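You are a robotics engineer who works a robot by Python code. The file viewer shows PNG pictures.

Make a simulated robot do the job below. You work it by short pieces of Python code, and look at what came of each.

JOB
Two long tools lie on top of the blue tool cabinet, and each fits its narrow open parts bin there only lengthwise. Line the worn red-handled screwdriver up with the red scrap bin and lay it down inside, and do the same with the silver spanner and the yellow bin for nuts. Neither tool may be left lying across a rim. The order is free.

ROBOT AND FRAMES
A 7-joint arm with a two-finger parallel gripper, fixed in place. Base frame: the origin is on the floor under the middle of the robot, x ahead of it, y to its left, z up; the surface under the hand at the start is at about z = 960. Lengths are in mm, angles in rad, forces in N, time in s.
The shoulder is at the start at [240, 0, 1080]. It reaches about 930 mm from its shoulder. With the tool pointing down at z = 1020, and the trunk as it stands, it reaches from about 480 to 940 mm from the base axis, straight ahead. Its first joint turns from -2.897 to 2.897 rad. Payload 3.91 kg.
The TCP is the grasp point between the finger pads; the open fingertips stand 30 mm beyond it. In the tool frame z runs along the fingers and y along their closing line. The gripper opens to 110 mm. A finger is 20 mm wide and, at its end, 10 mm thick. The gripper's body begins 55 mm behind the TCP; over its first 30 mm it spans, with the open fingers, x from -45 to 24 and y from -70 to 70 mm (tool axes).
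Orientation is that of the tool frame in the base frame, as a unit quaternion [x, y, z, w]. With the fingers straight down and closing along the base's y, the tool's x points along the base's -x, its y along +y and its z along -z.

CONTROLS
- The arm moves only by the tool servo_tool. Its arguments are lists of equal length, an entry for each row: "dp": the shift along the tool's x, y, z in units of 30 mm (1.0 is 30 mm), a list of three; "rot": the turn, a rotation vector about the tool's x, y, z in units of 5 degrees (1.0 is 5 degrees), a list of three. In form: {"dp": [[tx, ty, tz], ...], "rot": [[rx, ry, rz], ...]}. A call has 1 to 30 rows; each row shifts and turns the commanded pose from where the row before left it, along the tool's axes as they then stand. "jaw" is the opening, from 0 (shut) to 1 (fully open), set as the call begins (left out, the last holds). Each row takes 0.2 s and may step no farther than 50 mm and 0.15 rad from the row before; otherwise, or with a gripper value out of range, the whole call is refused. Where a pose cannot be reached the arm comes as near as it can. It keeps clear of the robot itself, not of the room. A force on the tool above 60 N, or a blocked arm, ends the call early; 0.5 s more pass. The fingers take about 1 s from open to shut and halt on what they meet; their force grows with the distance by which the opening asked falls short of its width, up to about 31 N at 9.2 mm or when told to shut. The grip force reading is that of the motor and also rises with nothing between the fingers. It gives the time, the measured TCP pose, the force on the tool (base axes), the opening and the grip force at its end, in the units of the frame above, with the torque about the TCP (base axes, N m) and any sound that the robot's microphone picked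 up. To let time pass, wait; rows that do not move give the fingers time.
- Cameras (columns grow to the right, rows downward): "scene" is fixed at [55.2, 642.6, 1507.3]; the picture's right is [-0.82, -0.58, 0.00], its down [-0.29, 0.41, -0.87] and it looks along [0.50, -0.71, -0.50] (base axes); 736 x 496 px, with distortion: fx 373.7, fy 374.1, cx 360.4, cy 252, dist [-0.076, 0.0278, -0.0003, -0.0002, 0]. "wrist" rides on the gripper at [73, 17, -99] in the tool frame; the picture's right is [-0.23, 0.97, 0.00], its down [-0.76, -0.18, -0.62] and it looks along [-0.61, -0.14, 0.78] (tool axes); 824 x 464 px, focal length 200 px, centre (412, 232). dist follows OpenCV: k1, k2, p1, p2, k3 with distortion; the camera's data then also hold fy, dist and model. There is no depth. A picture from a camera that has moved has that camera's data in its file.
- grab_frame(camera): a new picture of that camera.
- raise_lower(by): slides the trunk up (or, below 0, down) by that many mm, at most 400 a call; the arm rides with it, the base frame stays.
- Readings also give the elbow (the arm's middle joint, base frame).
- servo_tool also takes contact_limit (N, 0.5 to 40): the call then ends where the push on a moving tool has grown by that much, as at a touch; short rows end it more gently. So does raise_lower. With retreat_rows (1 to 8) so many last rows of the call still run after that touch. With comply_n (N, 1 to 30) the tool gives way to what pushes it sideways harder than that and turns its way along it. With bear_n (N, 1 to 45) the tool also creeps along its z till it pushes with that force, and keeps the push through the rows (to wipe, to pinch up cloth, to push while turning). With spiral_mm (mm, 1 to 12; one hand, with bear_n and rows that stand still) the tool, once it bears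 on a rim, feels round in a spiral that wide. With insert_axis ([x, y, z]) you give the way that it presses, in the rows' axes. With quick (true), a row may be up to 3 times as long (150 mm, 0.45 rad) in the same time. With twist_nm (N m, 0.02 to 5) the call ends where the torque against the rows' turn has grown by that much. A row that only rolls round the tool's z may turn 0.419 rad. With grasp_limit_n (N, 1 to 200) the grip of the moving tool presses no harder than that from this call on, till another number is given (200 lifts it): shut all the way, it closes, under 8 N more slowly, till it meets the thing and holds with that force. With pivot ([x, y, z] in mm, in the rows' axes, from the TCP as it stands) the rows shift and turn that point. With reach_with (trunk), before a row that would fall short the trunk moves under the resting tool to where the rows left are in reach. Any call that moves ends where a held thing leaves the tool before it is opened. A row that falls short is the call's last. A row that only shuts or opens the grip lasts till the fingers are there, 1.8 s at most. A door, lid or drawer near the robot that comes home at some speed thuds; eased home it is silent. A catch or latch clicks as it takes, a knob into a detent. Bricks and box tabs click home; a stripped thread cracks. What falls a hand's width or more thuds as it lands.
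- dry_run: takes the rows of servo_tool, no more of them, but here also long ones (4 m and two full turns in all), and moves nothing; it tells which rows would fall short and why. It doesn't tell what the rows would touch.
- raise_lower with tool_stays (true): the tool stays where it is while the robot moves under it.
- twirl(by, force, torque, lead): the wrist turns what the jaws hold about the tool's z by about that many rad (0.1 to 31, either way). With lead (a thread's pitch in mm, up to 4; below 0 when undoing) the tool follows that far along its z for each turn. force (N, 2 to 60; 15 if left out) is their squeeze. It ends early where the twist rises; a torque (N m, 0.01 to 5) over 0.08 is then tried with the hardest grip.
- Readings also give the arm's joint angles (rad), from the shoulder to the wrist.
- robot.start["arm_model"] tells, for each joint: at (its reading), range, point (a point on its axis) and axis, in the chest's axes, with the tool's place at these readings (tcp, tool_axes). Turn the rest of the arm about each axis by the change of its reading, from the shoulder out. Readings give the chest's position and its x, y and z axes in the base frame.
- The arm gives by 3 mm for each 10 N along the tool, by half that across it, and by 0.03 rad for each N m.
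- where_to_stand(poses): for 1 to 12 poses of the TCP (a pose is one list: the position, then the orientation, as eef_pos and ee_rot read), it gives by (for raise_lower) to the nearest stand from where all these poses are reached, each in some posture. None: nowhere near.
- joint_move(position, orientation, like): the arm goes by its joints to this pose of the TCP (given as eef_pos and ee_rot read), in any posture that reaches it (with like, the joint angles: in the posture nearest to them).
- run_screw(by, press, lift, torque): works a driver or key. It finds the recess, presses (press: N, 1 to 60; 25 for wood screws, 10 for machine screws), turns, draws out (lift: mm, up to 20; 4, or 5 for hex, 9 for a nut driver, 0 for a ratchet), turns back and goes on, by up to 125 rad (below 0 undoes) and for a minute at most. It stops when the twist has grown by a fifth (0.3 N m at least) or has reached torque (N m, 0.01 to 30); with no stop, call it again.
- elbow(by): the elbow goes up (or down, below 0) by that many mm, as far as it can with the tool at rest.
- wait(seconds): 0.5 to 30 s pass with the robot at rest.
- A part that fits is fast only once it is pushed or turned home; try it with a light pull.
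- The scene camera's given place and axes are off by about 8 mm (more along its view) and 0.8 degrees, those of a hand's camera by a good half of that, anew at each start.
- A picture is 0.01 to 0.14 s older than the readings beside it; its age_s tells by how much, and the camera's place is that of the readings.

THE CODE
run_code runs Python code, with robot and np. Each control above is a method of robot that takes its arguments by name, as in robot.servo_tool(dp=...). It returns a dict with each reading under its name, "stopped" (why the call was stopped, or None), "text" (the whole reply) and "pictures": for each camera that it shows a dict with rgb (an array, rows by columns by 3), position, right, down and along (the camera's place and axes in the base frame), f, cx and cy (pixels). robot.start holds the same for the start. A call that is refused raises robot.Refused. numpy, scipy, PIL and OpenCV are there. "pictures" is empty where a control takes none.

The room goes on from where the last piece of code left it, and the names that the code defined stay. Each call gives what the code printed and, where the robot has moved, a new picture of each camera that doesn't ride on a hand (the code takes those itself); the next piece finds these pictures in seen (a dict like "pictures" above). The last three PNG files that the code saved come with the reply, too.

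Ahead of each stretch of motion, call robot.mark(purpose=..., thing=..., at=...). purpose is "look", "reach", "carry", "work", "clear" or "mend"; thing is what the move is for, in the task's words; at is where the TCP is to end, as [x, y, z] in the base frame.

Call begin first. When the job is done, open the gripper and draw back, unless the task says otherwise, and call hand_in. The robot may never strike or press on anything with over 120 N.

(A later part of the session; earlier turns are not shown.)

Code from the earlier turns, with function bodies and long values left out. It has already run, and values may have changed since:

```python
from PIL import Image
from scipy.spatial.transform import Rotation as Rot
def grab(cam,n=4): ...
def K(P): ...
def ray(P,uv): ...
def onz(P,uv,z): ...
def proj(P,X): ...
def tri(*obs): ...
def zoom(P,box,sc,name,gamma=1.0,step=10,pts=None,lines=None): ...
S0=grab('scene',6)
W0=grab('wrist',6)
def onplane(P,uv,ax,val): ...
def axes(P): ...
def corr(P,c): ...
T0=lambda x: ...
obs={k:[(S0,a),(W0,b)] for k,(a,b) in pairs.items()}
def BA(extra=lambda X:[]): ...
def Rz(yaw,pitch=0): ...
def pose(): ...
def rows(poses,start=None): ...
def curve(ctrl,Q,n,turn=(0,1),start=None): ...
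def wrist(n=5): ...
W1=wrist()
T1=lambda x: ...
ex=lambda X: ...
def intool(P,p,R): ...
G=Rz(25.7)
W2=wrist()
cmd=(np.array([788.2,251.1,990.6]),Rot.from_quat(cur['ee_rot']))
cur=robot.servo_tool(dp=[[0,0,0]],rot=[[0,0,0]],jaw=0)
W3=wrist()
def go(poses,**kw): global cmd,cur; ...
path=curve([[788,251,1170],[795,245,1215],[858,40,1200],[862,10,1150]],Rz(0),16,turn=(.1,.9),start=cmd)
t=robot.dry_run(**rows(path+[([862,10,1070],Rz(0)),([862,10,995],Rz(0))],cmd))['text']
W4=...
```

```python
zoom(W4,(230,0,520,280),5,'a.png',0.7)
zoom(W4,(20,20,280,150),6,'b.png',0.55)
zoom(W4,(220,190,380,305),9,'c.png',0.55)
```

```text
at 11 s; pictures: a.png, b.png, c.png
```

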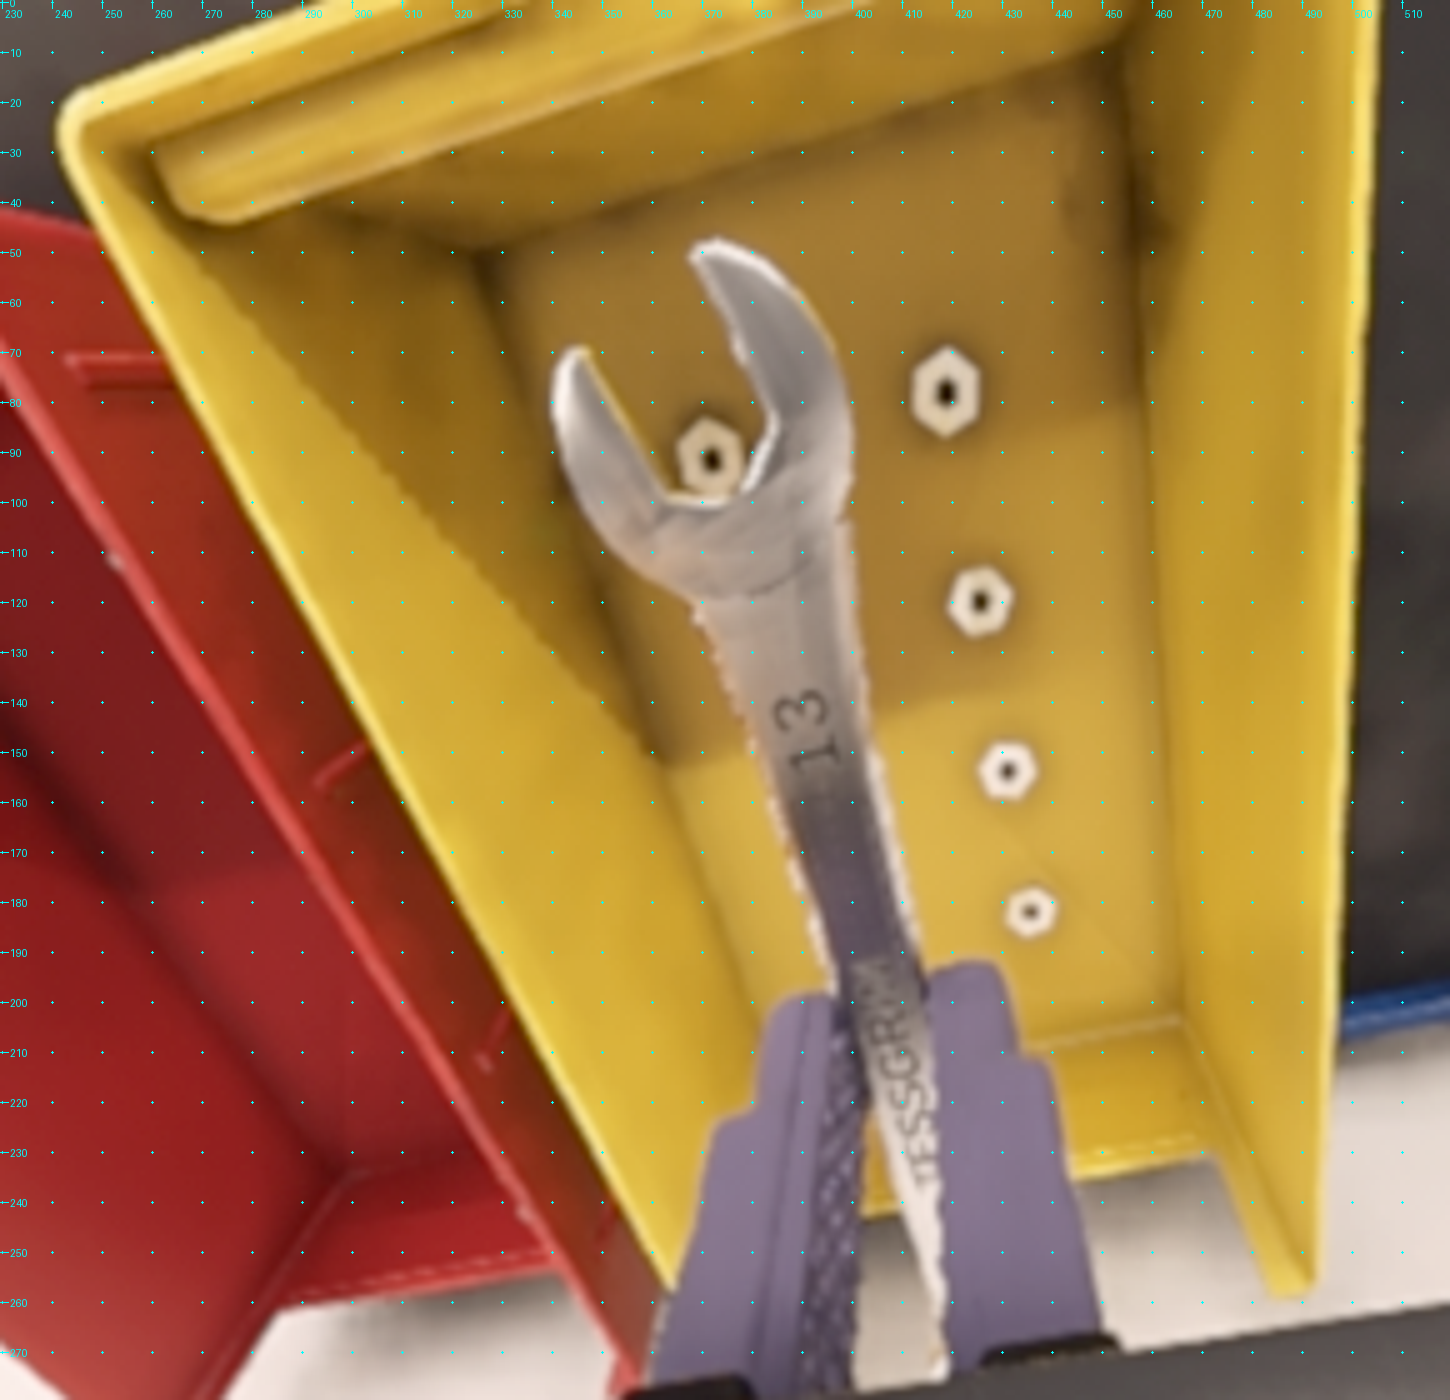

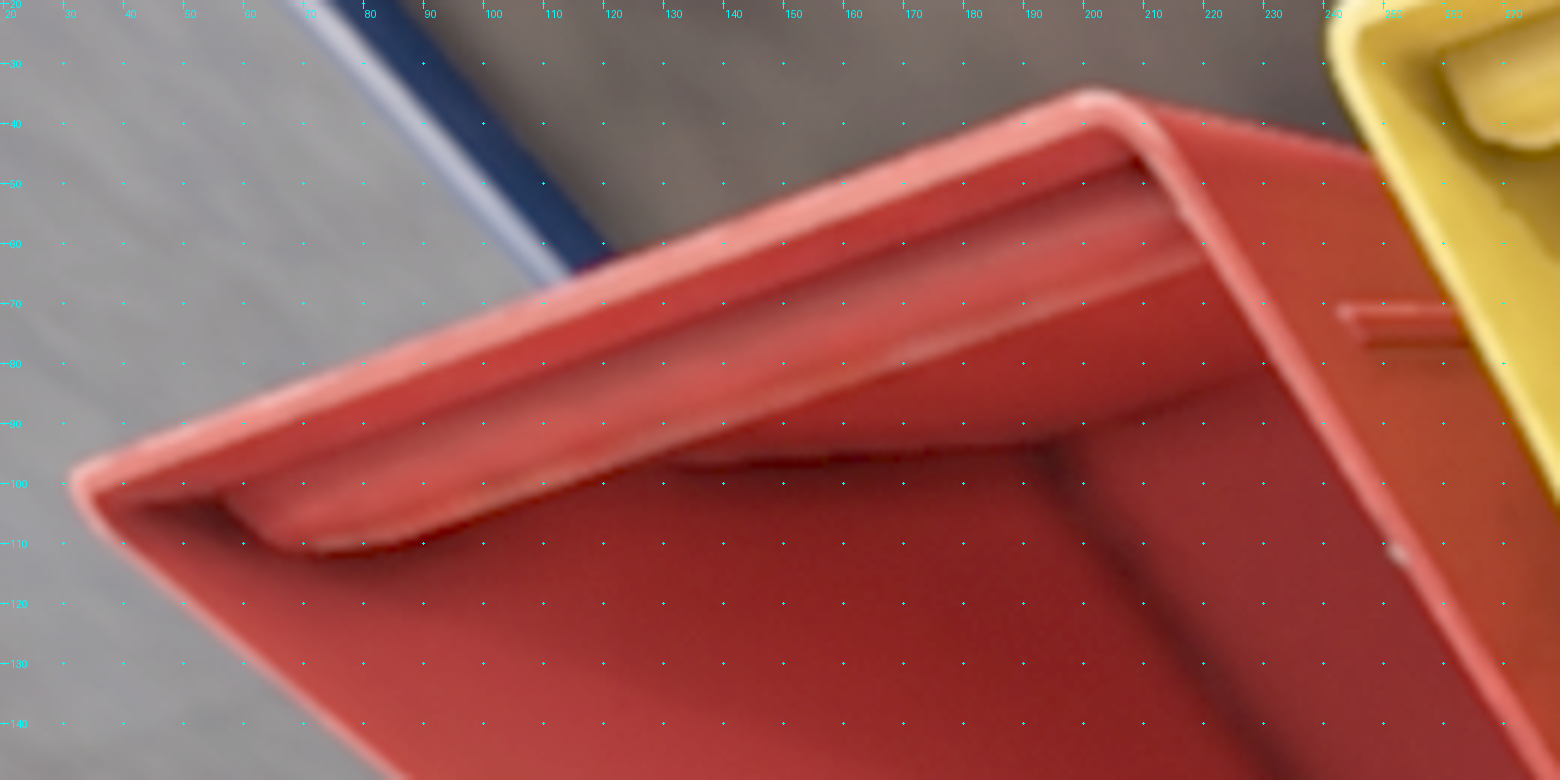

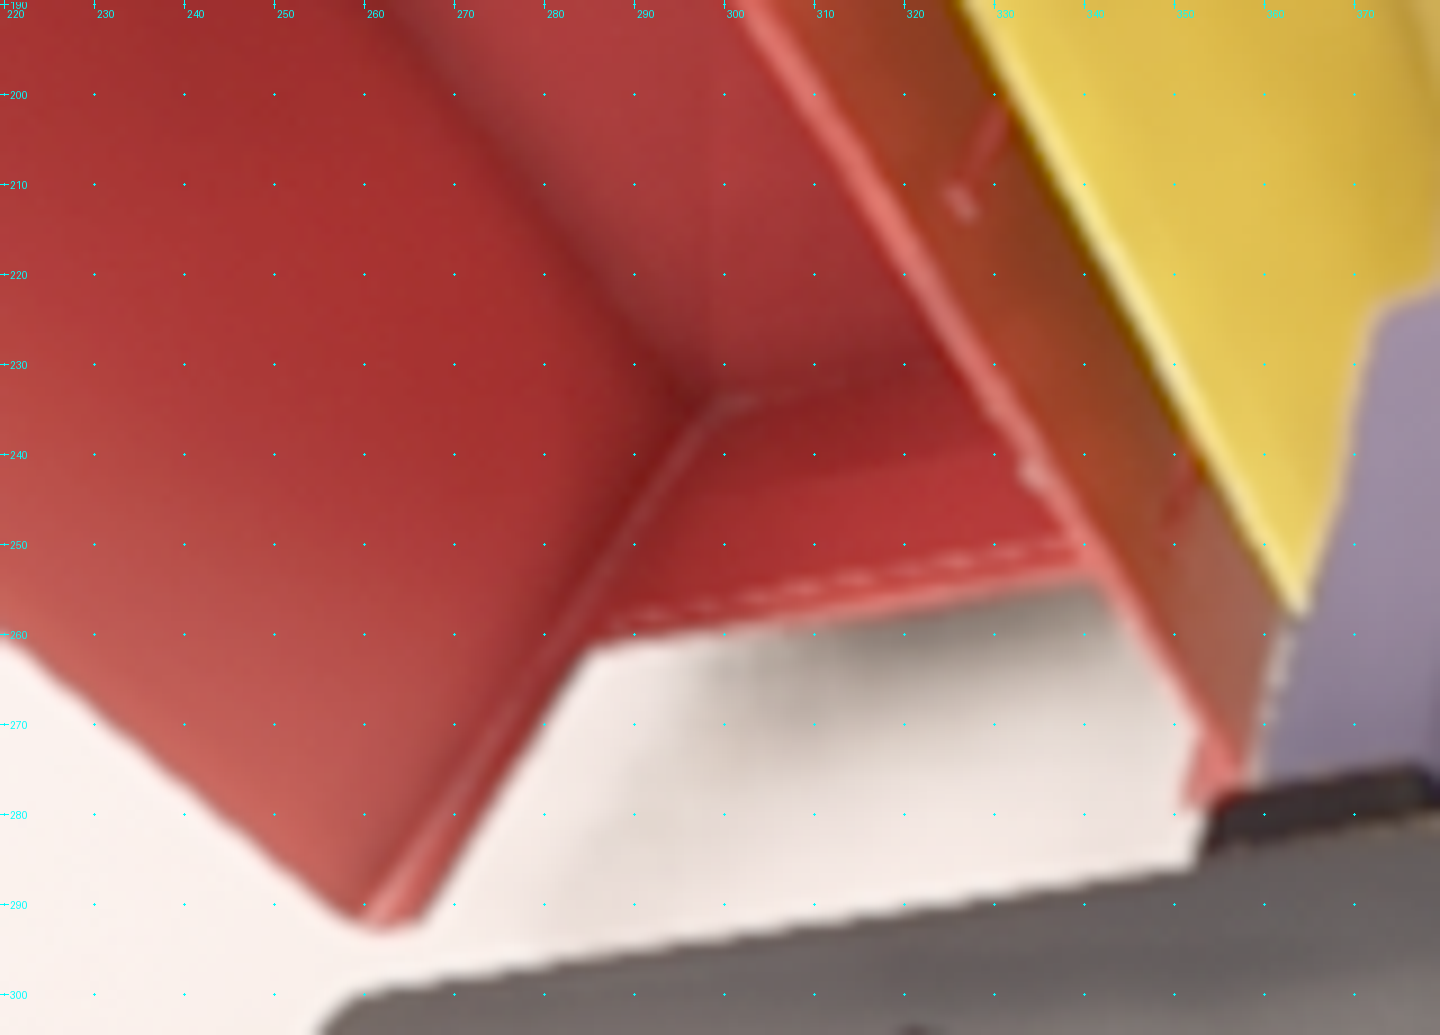

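```python
obs['Yt_R'].append((W4,(241.5,20)))
obs['Rt_L'].append((W4,(205,33.5)))
obs['Rt_R']=[(S0,(344.2,191.2)),(W4,(30.5,99))]
obs['Rt_BR']=[(S0,(292.3,177.4)),(W4,(259.5,293))]
obs['Yt_BL'].append((W4,(492.5,258.5)))
obs['Rlow_R']=[(S0,(291.3,193.5)),(W4,(285,262))]
obs['nut3L']=[(W0,(431.6,257.3)),(W4,(431,153.6))]
obs['nut4L']=[(W0,(433.9,267)),(W4,(435.7,181.9))]
obs['throat'].append((W2,(369,98.5))); obs['jawR'].append((W2,(342,69.5))); obs['jawL'].append((W2,(366.5,49.5)))
ex2=lambda X:ex(X)+[(X['Yt_L'][2]-X[k][2])/.5 for k in('Rt_R','Rt_BR')]
c,X=BA(ex2)
Wc=corr(W4,c); zt=X['Yt_L'][2]; zm=X['Yb_L'][2]
for k,uv in dict(n1R=(372,91.3),n1L=(418.8,78),n2L=(425.6,119.8),n3L=(431,153.6),n4L=(435.7,181.9),nA=(412,78),nB=(425.5,78)).items(): print(k,onz(Wc,uv,zm+10))
for k,uv in dict(n3R=(412.4,260.4),n4R=(415.6,269.9)).items(): print(k,onz(corr(W0,c),uv,zm+10))
for k,uv in dict(Y_FR=(325,50),Y_FL=(454,9),Y_BL=(466,203),R_FR=(193,93),R_BR=(297,234)).items(): print(k,onz(Wc,uv,zm+3))
for k,uv in dict(Rrim_out=(150,52.5),Rrim_in=(150,58),Rside_in=(258,120),Rside_out=(84,149),Yside=(497,190),Yside2=(503,30)).items(): print(k,onz(Wc,uv,zt))
for z in (1078,1073,1068,1060): print(z,'lip',onz(Wc,(150,86),z),onz(Wc,(68,111),z),onz(Wc,(56,102),z),onz(Wc,(269,43),z),onz(Wc,(260,28),z))
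```

```text
cost 26.29265492941094 scene [-0.94  4.38  4.05] [0.31 0.24 0.3 ] wrist [ 3.67  2.2  -0.81] [-0.16 -0.36 -0.53]
Yb_L [746.83  81.67 960.62] [0.78 1.17 1.45] [0.1, 0.6, 0.2]
Yb_R [746.42 -59.71 960.59] [2.06 1.77 1.52] [0.3, 0.2]
Yt_L [ 742.37   86.17 1084.49] [1.55 1.13 0.97] [0.1, 0.1]
Yt_R [ 743.58  -60.32 1084.53] [0.62 0.68 1.05] [0.9, 2.1, 0.5]
Rb_L [746.87 -88.58 960.58] [2.09 1.86 1.52] [0.3, 0.2]
Rt_L [ 743.71  -84.8  1084.59] [0.63 0.71 1.02] [0.6, 0.4, 0.1]
sh_end [692.7   78.59 968.37] [2.16 1.41 2.67] [0.3, 0.2]
sh_root [650.75  -6.64 971.04] [2.12 1.75 2.99] [0.2, 0.2]
cabFL [528.13 386.63 967.97] [1.11 1.13 1.62] [0.2, 0.2]
cabFR [ 533.13 -288.16  967.98] [1.55 2.74 1.68] [0.2, 0.1]
ring [853.9  282.31 970.24] [1.96 0.8  2.33] [0.3, 0.1]
throat [727.53 216.09 963.75] [0.61 0.62 2.44] [1.2, 1.0, 0.8]
jawR [718.42 202.33 966.68] [0.54 0.68 2.15] [0.7, 0.4, 0.2]
jawL [708.44 212.8  963.95] [0.53 0.55 2.01] [0.2, 0.5, 0.3]
Yb_BL [972.56  84.4  960.63] [2.51 1.59 1.54] [0.4, 0.2]
Yt_BL [ 976.24   85.46 1084.31] [1.13 0.71 0.95] [0.8, 0.4, 0.3]
Rt_R [ 744.63 -228.13 1084.54] [0.81 1.48 1.06] [0.4, 0.0]
Rt_BR [ 975.59 -230.   1084.49] [1.67 1.81 1.09] [0.2, 0.1]
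Rlow_R [ 973.91 -218.69 1030.19] [4.73 5.85 5.01] [0.4, 0.1]
nut3L [876.76  36.2  972.63] [1.66 0.86 3.83] [0.1, 0.1]
nut4L [918.4  36.5 973. ] [2.54 0.93 4.48] [0.1, 0.0]
known [0.7, 1.7, 1.2, 1.0, 0.5, 0.5, 0.2, 0.3, 0.2, 0.4, 1.8, 1.1, 1.2, 0.5, 0.2, 0.1, 0.4, 0.4]
n1R [794.24 -18.48 970.62]
n1L [794.02  35.93 970.62]
n2L [835.79  36.12 970.62]
n3L [877.37  36.18 970.62]
n4L [919.49  36.5  970.62]
nA [792.39  28.62 970.62]
nB [795.62  43.15 970.62]
n3R [879.27 -19.44 970.62]
n4R [921.87 -19.   970.62]
Y_FR [749.79 -55.97 963.62]
Y_FL [749.83  79.6  963.62]
Y_BL [970.38  79.91 963.62]
R_FR [ 750.58 -224.7   963.62]
R_BR [ 968.87 -227.5   963.62]
Rrim_out [ 743.32 -124.59 1084.49]
Rrim_in [ 745.34 -127.16 1084.49]
Rside_in [ 789.35  -85.44 1084.49]
Rside_out [ 777.28 -232.64 1084.49]
Yside [ 884.84   86.39 1084.49]
Yside2 [ 779.86   85.3  1084.49]
1078 lip [ 755.33 -148.13 1078.  ] [ 754.17 -221.76 1078.  ] [ 748.18 -223.07 1078.  ] [ 754.06  -54.21 1078.  ] [ 747.11  -55.19 1078.  ]
1073 lip [ 754.41 -153.32 1073.  ] [ 753.22 -229.11 1073.  ] [ 747.05 -230.46 1073.  ] [ 753.11  -56.65 1073.  ] [ 745.96  -57.66 1073.  ]
1068 lip [ 753.5  -158.52 1068.  ] [ 752.27 -236.46 1068.  ] [ 745.93 -237.85 1068.  ] [ 752.15  -59.09 1068.  ] [ 744.8   -60.12 1068.  ]
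1060 lip [ 752.03 -166.83 1060.  ] [ 750.75 -248.23 1060.  ] [ 744.13 -249.68 1060.  ] [ 750.63  -63.   1060.  ] [ 742.96  -64.08 1060.  ]
at 11 s; pictures: none, as the robot has not moved
```

```python
robot.mark(purpose="carry",thing="silver spanner",at=[857,8.5,994])
G=Rz(0)
go(curve([[857,9,1100],[857,9,1006]],G,8,start=cmd))
W5=wrist(); Image.fromarray(W5['rgb']).resize((1648,928),Image.LANCZOS).save('w.png')
```

```text
clock: 12.8
eef_pos: [858.6, 8.8, 1004.3]
ee_rot: [-0.002, 1.0, 0.001, -0.003]
wrist_force: [-0.6, -0.2, -0.5]
torque: [-0.01, -0.01, 0.01]
opening: 12.8
gripper_force: 30.5
joint angles: [0.606, 1.806, -1.55, 1.206, -1.353, 1.677, -2.531]
elbow: [547.2, -167.7, 1169.2]
joints allow a turn about the tool's z of: [5.585, -0.349]
trunk travel left (down, up): [-595.0, 88.0]
chest position: [140.1, 0.3, 1081.3]
chest axes: [[1.0, 0.0, 0.0], [0.0, 1.0, 0.0], [0.0, 0.0, 1.0]]
at 13 s; pictures: scene, w.png
```

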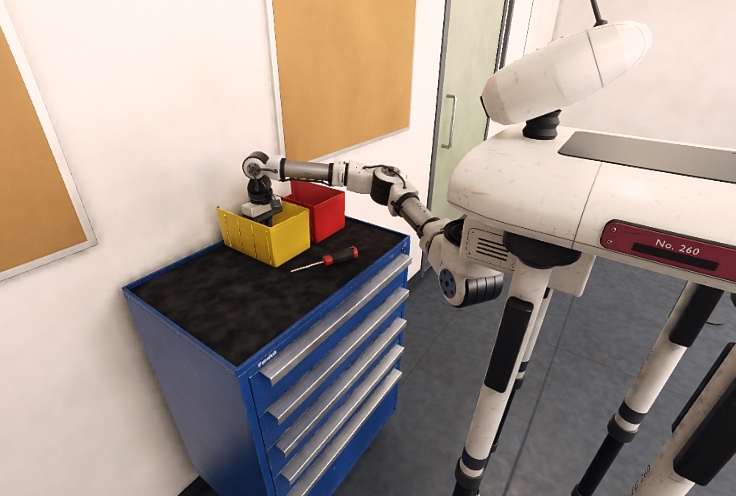

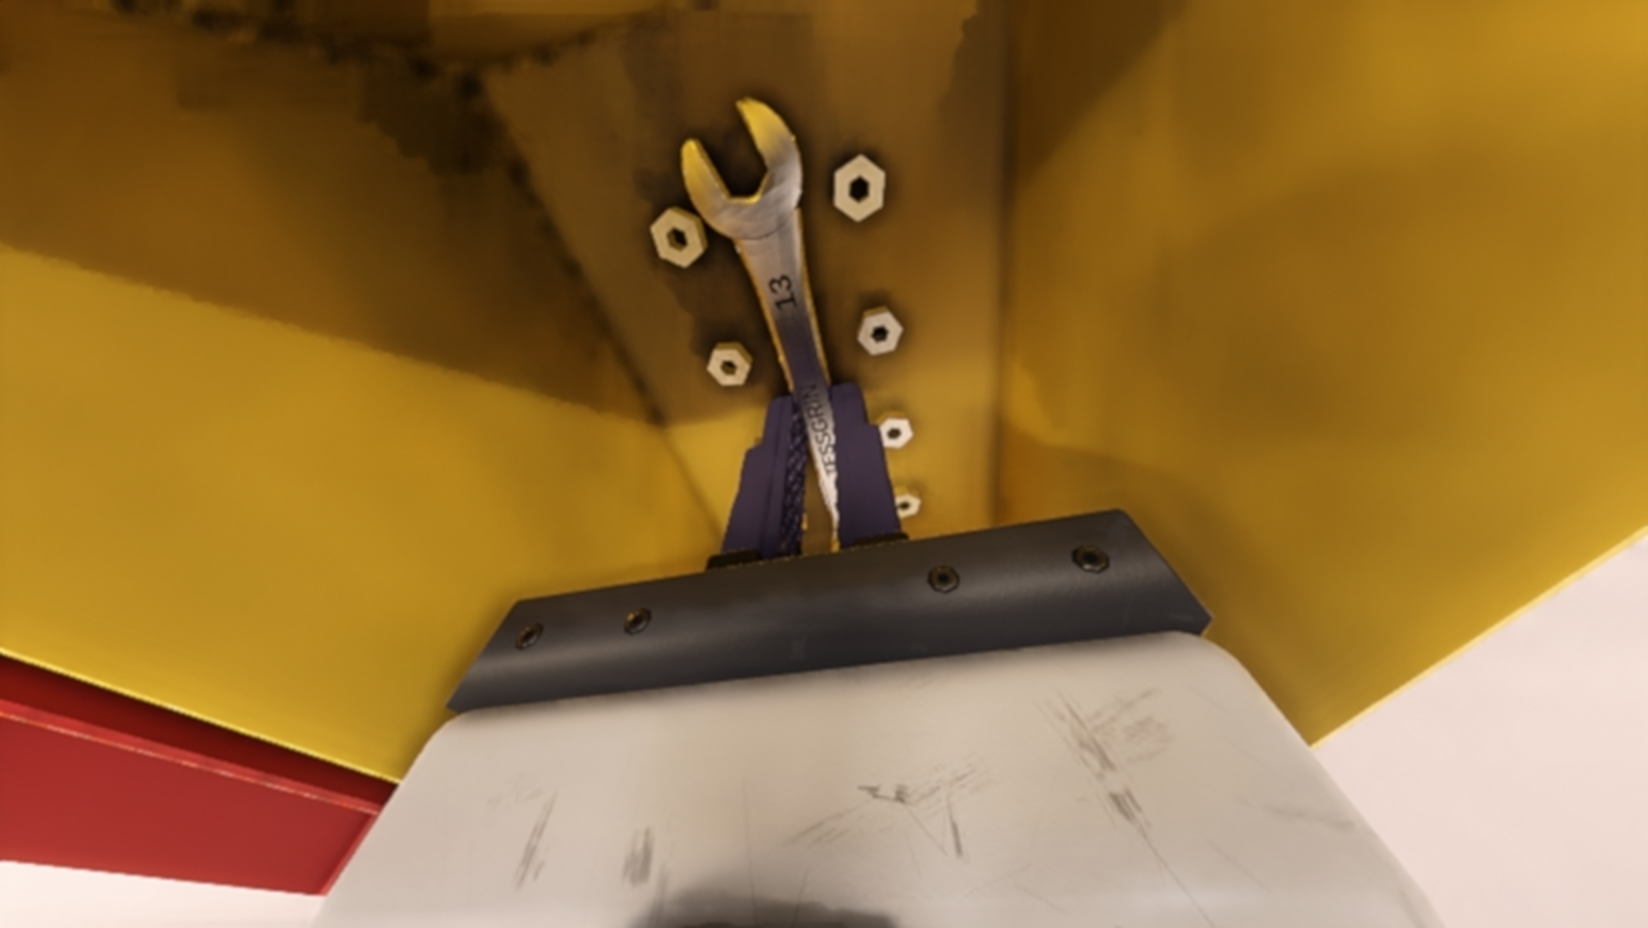

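```python
print(tri((corr(W4,c),(418.8,78)),(corr(W5,c),(429.3,93.6))),tri((corr(W4,c),(431,153.6)),(corr(W5,c),(447,216))))
go([([856,9.3,z],G) for z in (1002,999,997,995.8,994.8)],contact_limit=3)
```

```text
(array([794.57,  36.15, 954.56]), [0.2, 0.2]) (array([877.46,  36.03, 970.38]), [0.2, 0.2])
clock: 14.1
eef_pos: [857.2, 7.3, 993.8]
ee_rot: [-0.002, 1.0, 0.001, -0.002]
wrist_force: [0.7, 0.0, 1.4]
torque: [-0.05, 0.07, 0.03]
opening: 12.8
gripper_force: 30.7
joint angles: [0.614, 1.794, -1.557, 1.227, -1.361, 1.66, -2.522]
elbow: [546.6, -174.7, 1159.0]
joints allow a turn about the tool's z of: [5.585, -0.349]
trunk travel left (down, up): [-595.0, 88.0]
chest position: [140.1, 0.3, 1081.4]
chest axes: [[1.0, 0.0, 0.0001], [0.0, 1.0, 0.0], [-0.0001, 0.0, 1.0]]
at 14 s; pictures: scene
```

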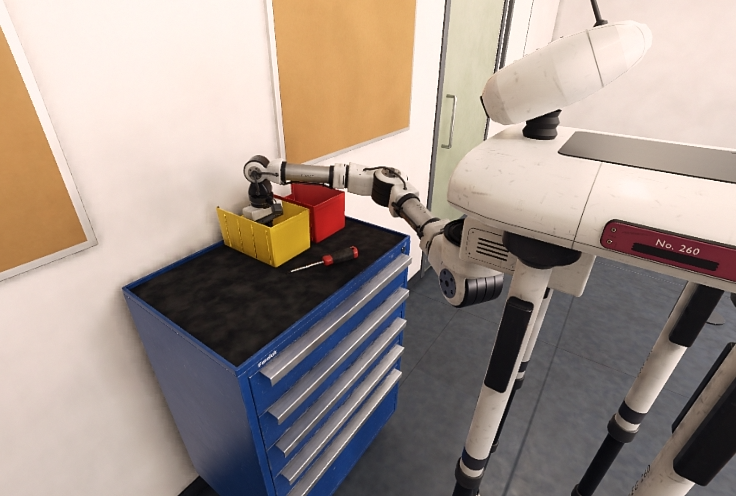

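```python
W6=wrist(); zoom(W6,(280,0,540,300),4,'a.png',0.7,step=20)
robot.mark(purpose="clear",thing="silver spanner",at=[856,9,1140])
cur=robot.servo_tool(dp=[[0,0,0]],rot=[[0,0,0]],jaw=0.22); print(cur['text'])
W7=wrist(); zoom(W7,(280,0,540,300),4,'b.png',0.7,step=20)
Wc=corr(W0,c);Sc=corr(S0,c)
for k,uv in dict(butt=(343.3,178.7),e1a=(353,170.7),e1b=(350,189),e2a=(370,175.3),e2b=(367,191.3),e3a=(384.5,179.5),e3b=(382.5,192.8),e4a=(392,180.3),e4b=(390,195.3)).items(): print(k,onz(Wc,uv,976))
print(X['sh_end'],X['sh_root'],onz(corr(W1,c),(197,5),966))
```

```text
clock: 15.1
eef_pos: [857.0, 7.3, 993.5]
ee_rot: [-0.002, 1.0, 0.001, -0.001]
wrist_force: [0.0, 0.3, 2.4]
mean force: [0.34, 0.19, 1.7]
torque: [-0.02, -0.02, 0.02]
opening: 24.4
gripper_force: 0.0
joint angles: [0.614, 1.794, -1.557, 1.229, -1.361, 1.658, -2.52]
elbow: [546.6, -174.7, 1159.0]
joints allow a turn about the tool's z of: [5.585, -0.349]
trunk travel left (down, up): [-595.0, 88.0]
chest position: [140.0, 0.3, 1081.4]
chest axes: [[1.0, 0.0, 0.0002], [0.0, 1.0, 0.0], [-0.0002, 0.0, 1.0]]
butt [ 603.39 -104.34  976.  ]
e1a [591.87 -78.13 976.  ]
e1b [ 628.1  -100.35  976.  ]
e2a [608.47 -48.21 976.  ]
e2b [641.15 -66.93 976.  ]
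e3a [623.62 -22.13 976.  ]
e3b [651.88 -35.53 976.  ]
e4a [628.7  -7.5 976. ]
e4b [661.25 -21.43 976.  ]
[692.7   78.59 968.37] [650.75  -6.64 971.04] [702.59  92.37 966.  ]
at 15 s; pictures: scene, a.png, b.png
```

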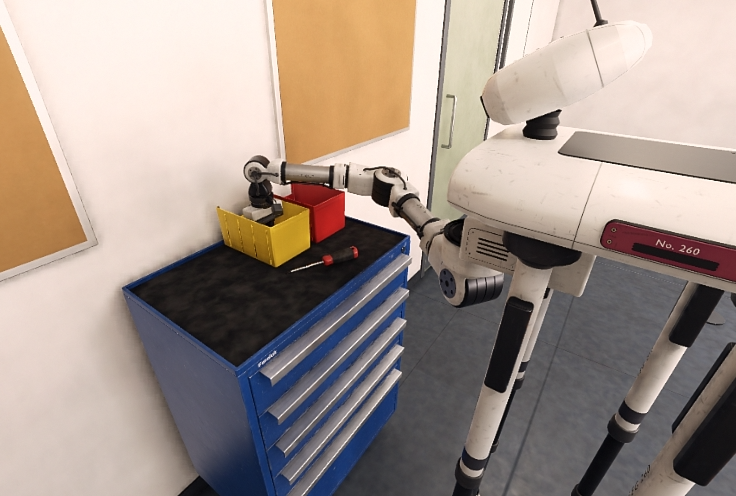

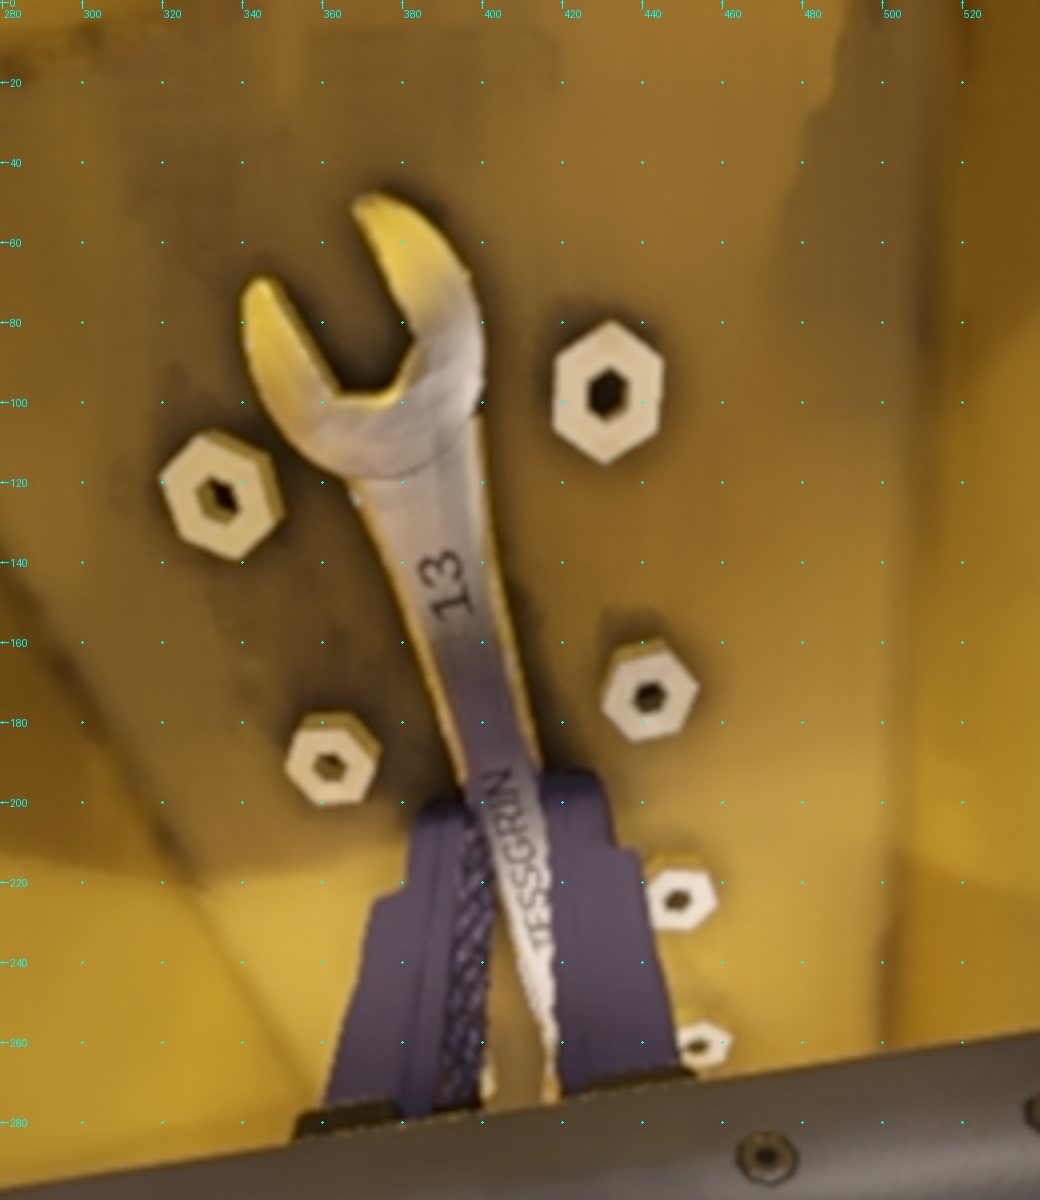

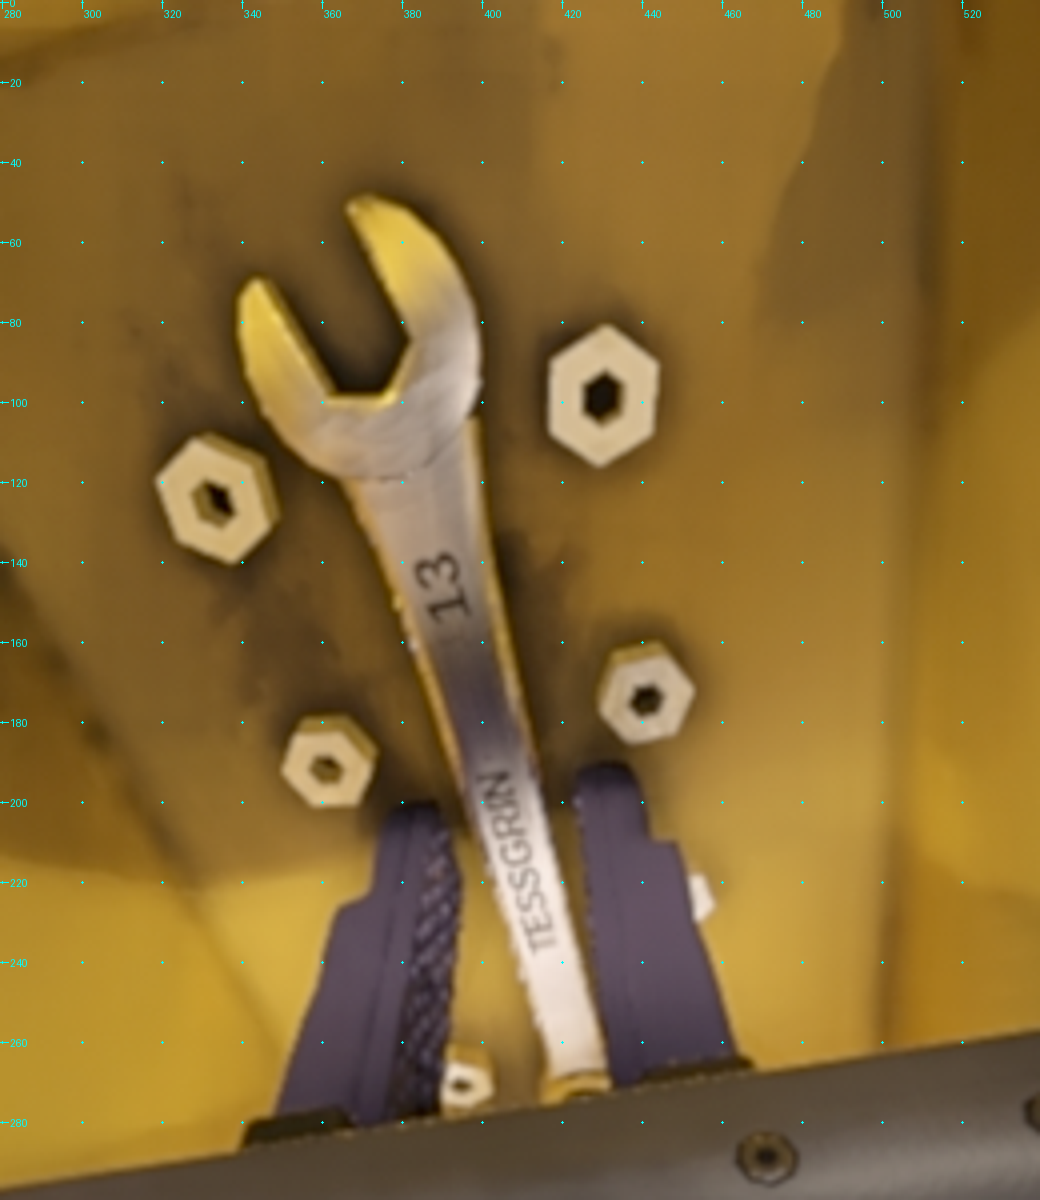

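```python
up=curve([[856,9,1070],[845,8,1135]],Rz(0),5,start=cmd)
path=curve([[800,0,1175],[650,-38,1200],[634.5,-41.5,1160],[634.5,-41.5,1075]],Rz(-116.7),20,start=up[-1])
print(np.array([p for p,_ in path]), np.abs(rows(path,up[-1])['rot']).max()*5)
t=robot.dry_run(**rows(up+path,cmd))['text']; print(t)
if t.startswith('every'):
    robot.mark(purpose="clear",thing="silver spanner",at=[845,8,1135])
    go(up); W8=wrist()
    robot.mark(purpose="reach",thing="red-handled screwdriver",at=[634.5,-41.5,995])
    go(path,jaw=0.56)
    W9=wrist(); S9=grab('scene')
    Image.fromarray(W8['rgb']).resize((1648,928),Image.LANCZOS).save('a.png')
    zoom(W9,(0,0,824,464),2,'w.png',0.7,step=50)
```

```text
[[ 841.      7.26 1138.28]
 [ 834.37    5.95 1142.86]
 [ 825.15    4.01 1148.13]
 [ 813.55    1.47 1153.61]
 [ 799.83   -1.63 1158.95]
 [ 784.29   -5.22 1163.87]
 [ 767.27   -9.23 1168.11]
 [ 749.08  -13.56 1171.37]
 [ 730.09  -18.14 1173.33]
 [ 710.7   -22.85 1173.51]
 [ 691.45  -27.55 1171.26]
 [ 673.21  -32.02 1165.65]
 [ 657.54  -35.88 1155.8 ]
 [ 646.32  -38.63 1142.1 ]
 [ 639.85  -40.21 1126.84]
 [ 636.64  -40.99 1112.17]
 [ 635.23  -41.33 1099.17]
 [ 634.69  -41.46 1088.39]
 [ 634.52  -41.49 1080.22]
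 [ 634.5   -41.5  1075.  ]] 8.001243750000008
every row is in reach
clock: 16.5
eef_pos: [846.0, 6.3, 1134.6]
ee_rot: [-0.002, 1.0, 0.002, -0.001]
wrist_force: [0.2, -1.2, 0.1]
torque: [0.0, 0.0, 0.01]
opening: 24.4
gripper_force: 0.1
joint angles: [0.562, 1.972, -1.452, 1.051, -1.264, 1.866, -2.587]
elbow: [538.2, -145.3, 1227.0]
joints allow a turn about the tool's z of: [5.585, -0.349]
trunk travel left (down, up): [-595.0, 88.0]
chest position: [140.0, 0.3, 1081.3]
chest axes: [[1.0, 0.0, 0.0001], [0.0, 1.0, 0.0], [-0.0001, 0.0, 1.0]]
clock: 20.9
eef_pos: [635.8, -42.1, 1075.3]
ee_rot: [0.851, 0.526, -0.001, -0.001]
wrist_force: [0.5, 0.3, -0.2]
torque: [-0.01, 0.0, 0.0]
opening: 61.7
gripper_force: 0.0
joint angles: [1.225, 1.972, -1.26, 2.011, -1.073, 1.66, -0.234]
elbow: [381.1, -295.8, 1234.8]
joints allow a turn about the tool's z of: [0.524, -2.793]
trunk travel left (down, up): [-595.0, 88.0]
chest position: [140.1, 0.3, 1081.2]
chest axes: [[1.0, 0.0, 0.0], [0.0, 1.0, 0.0], [0.0, 0.0, 1.0]]
at 21 s; pictures: scene, a.png, w.png
```

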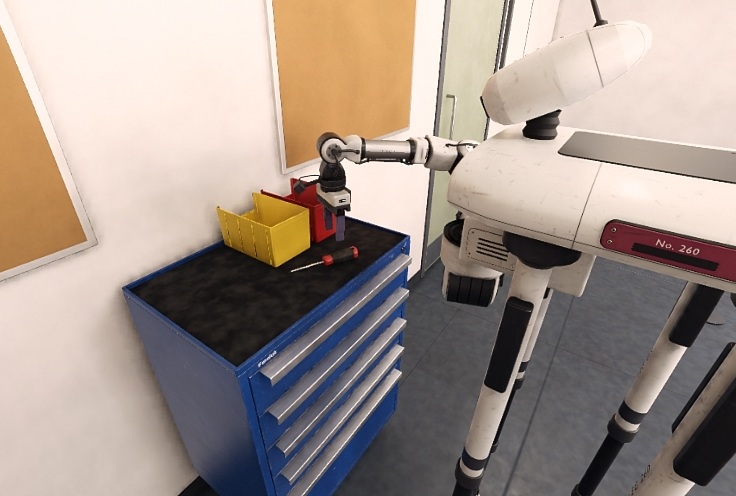

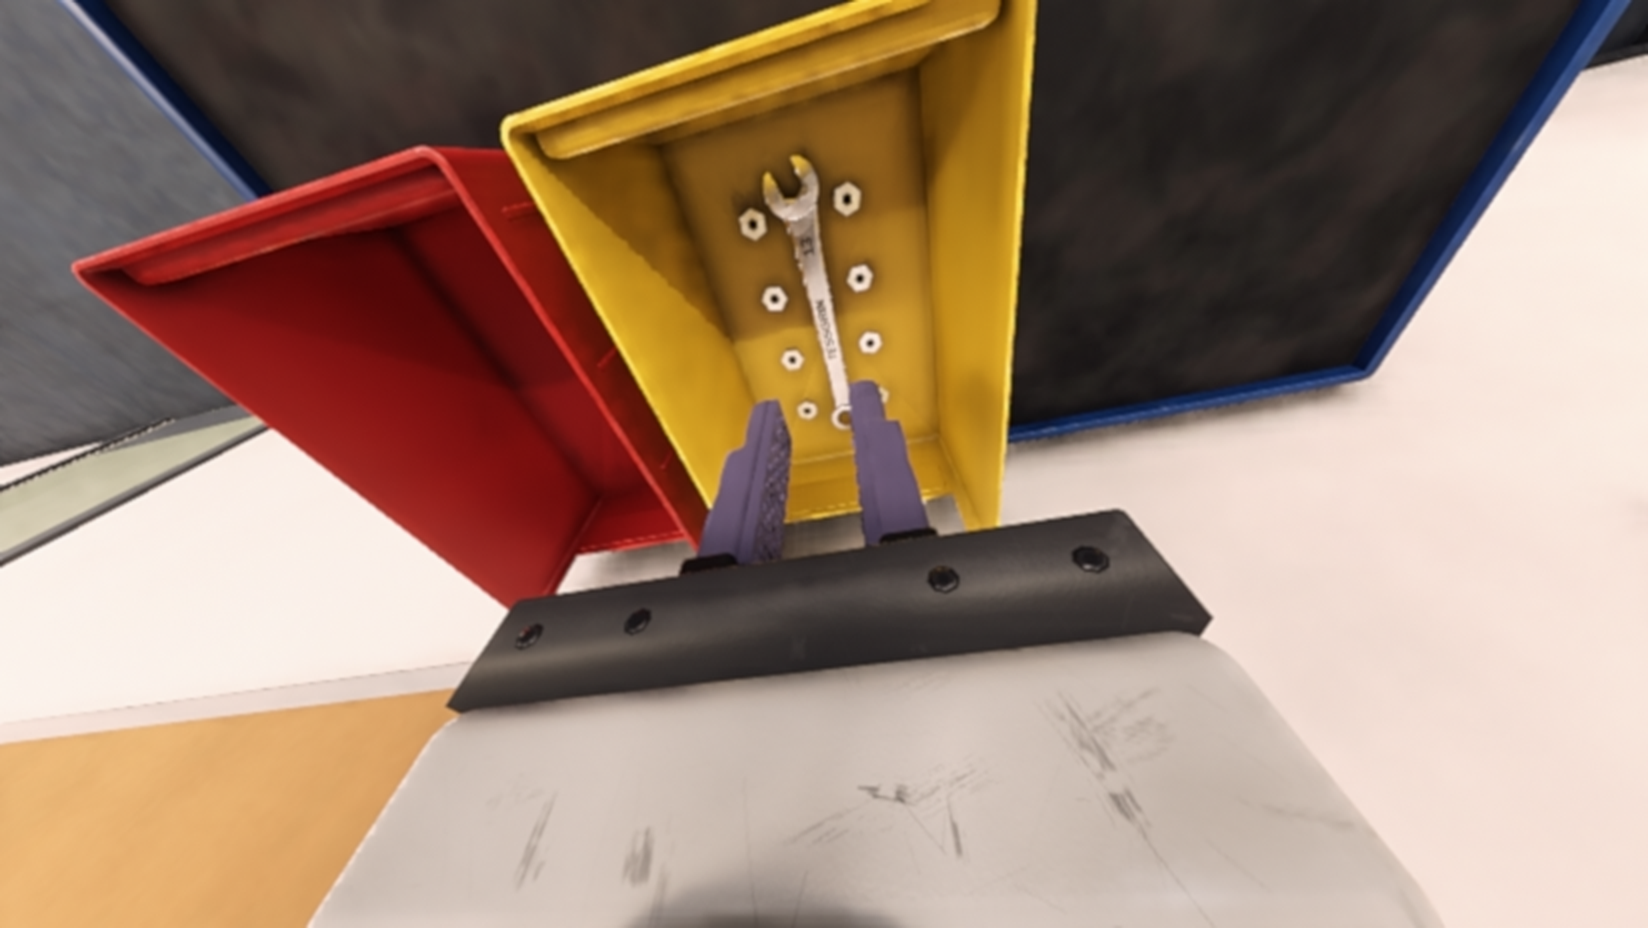

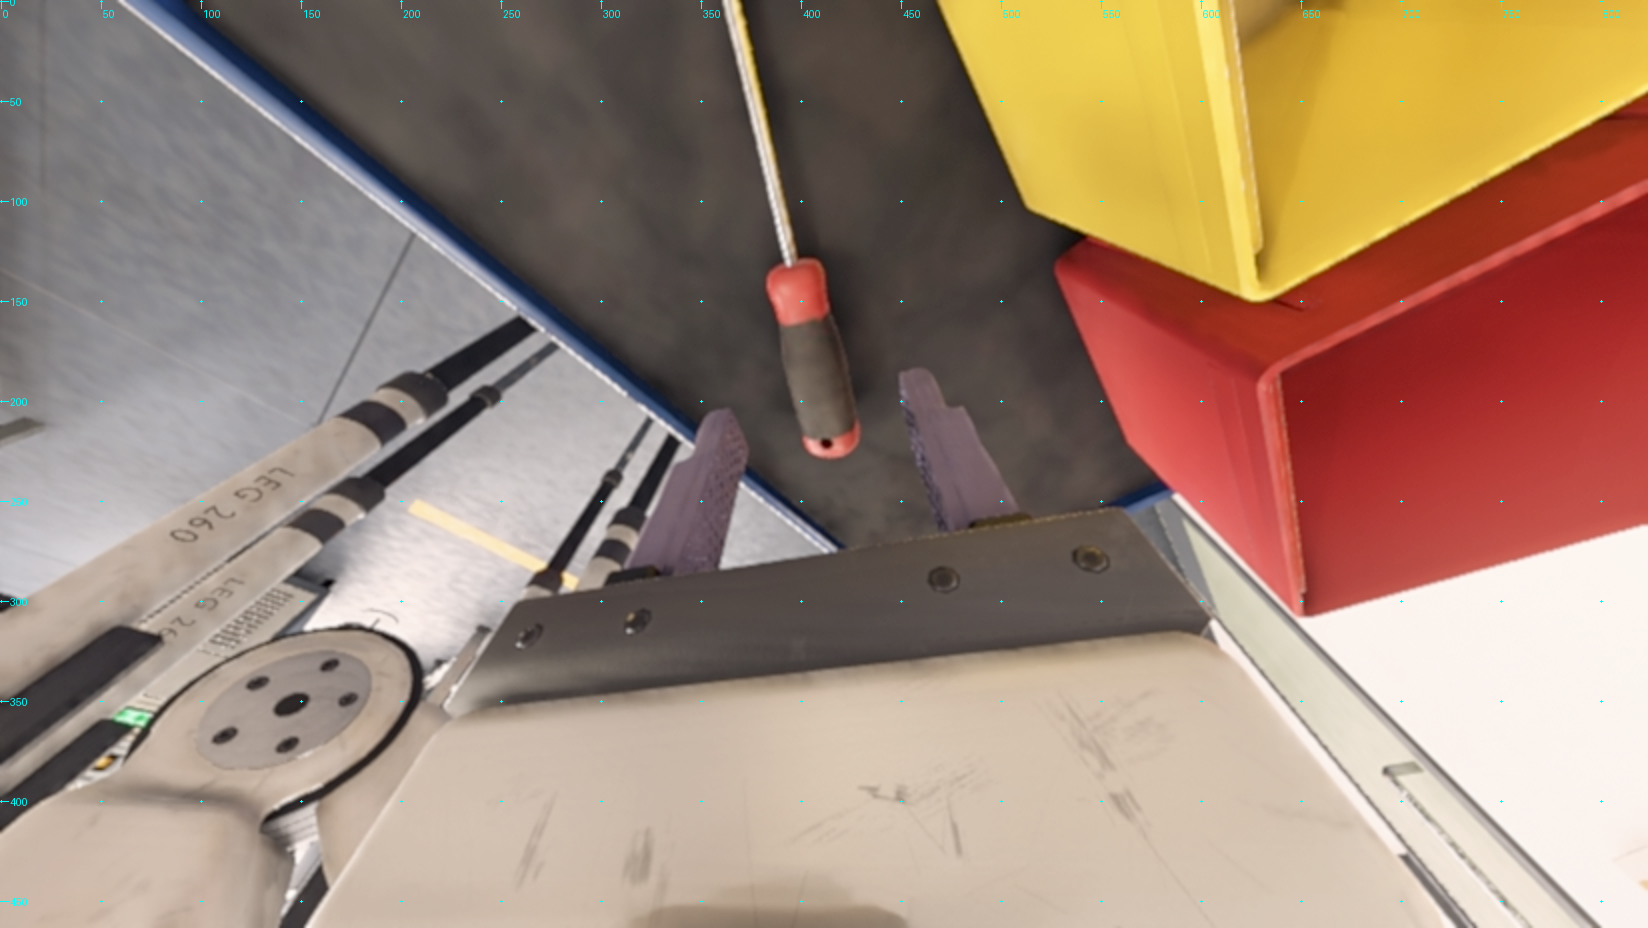

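```python
zoom(W9,(360,115,460,240),9,'a.png',0.7)
zoom(W9,(490,80,680,320),5,'b.png',0.7)
zoom(W1,(170,0,220,25),22,'c.png',0.45,step=5)
```

```text
at 21 s; pictures: a.png, b.png, c.png
```

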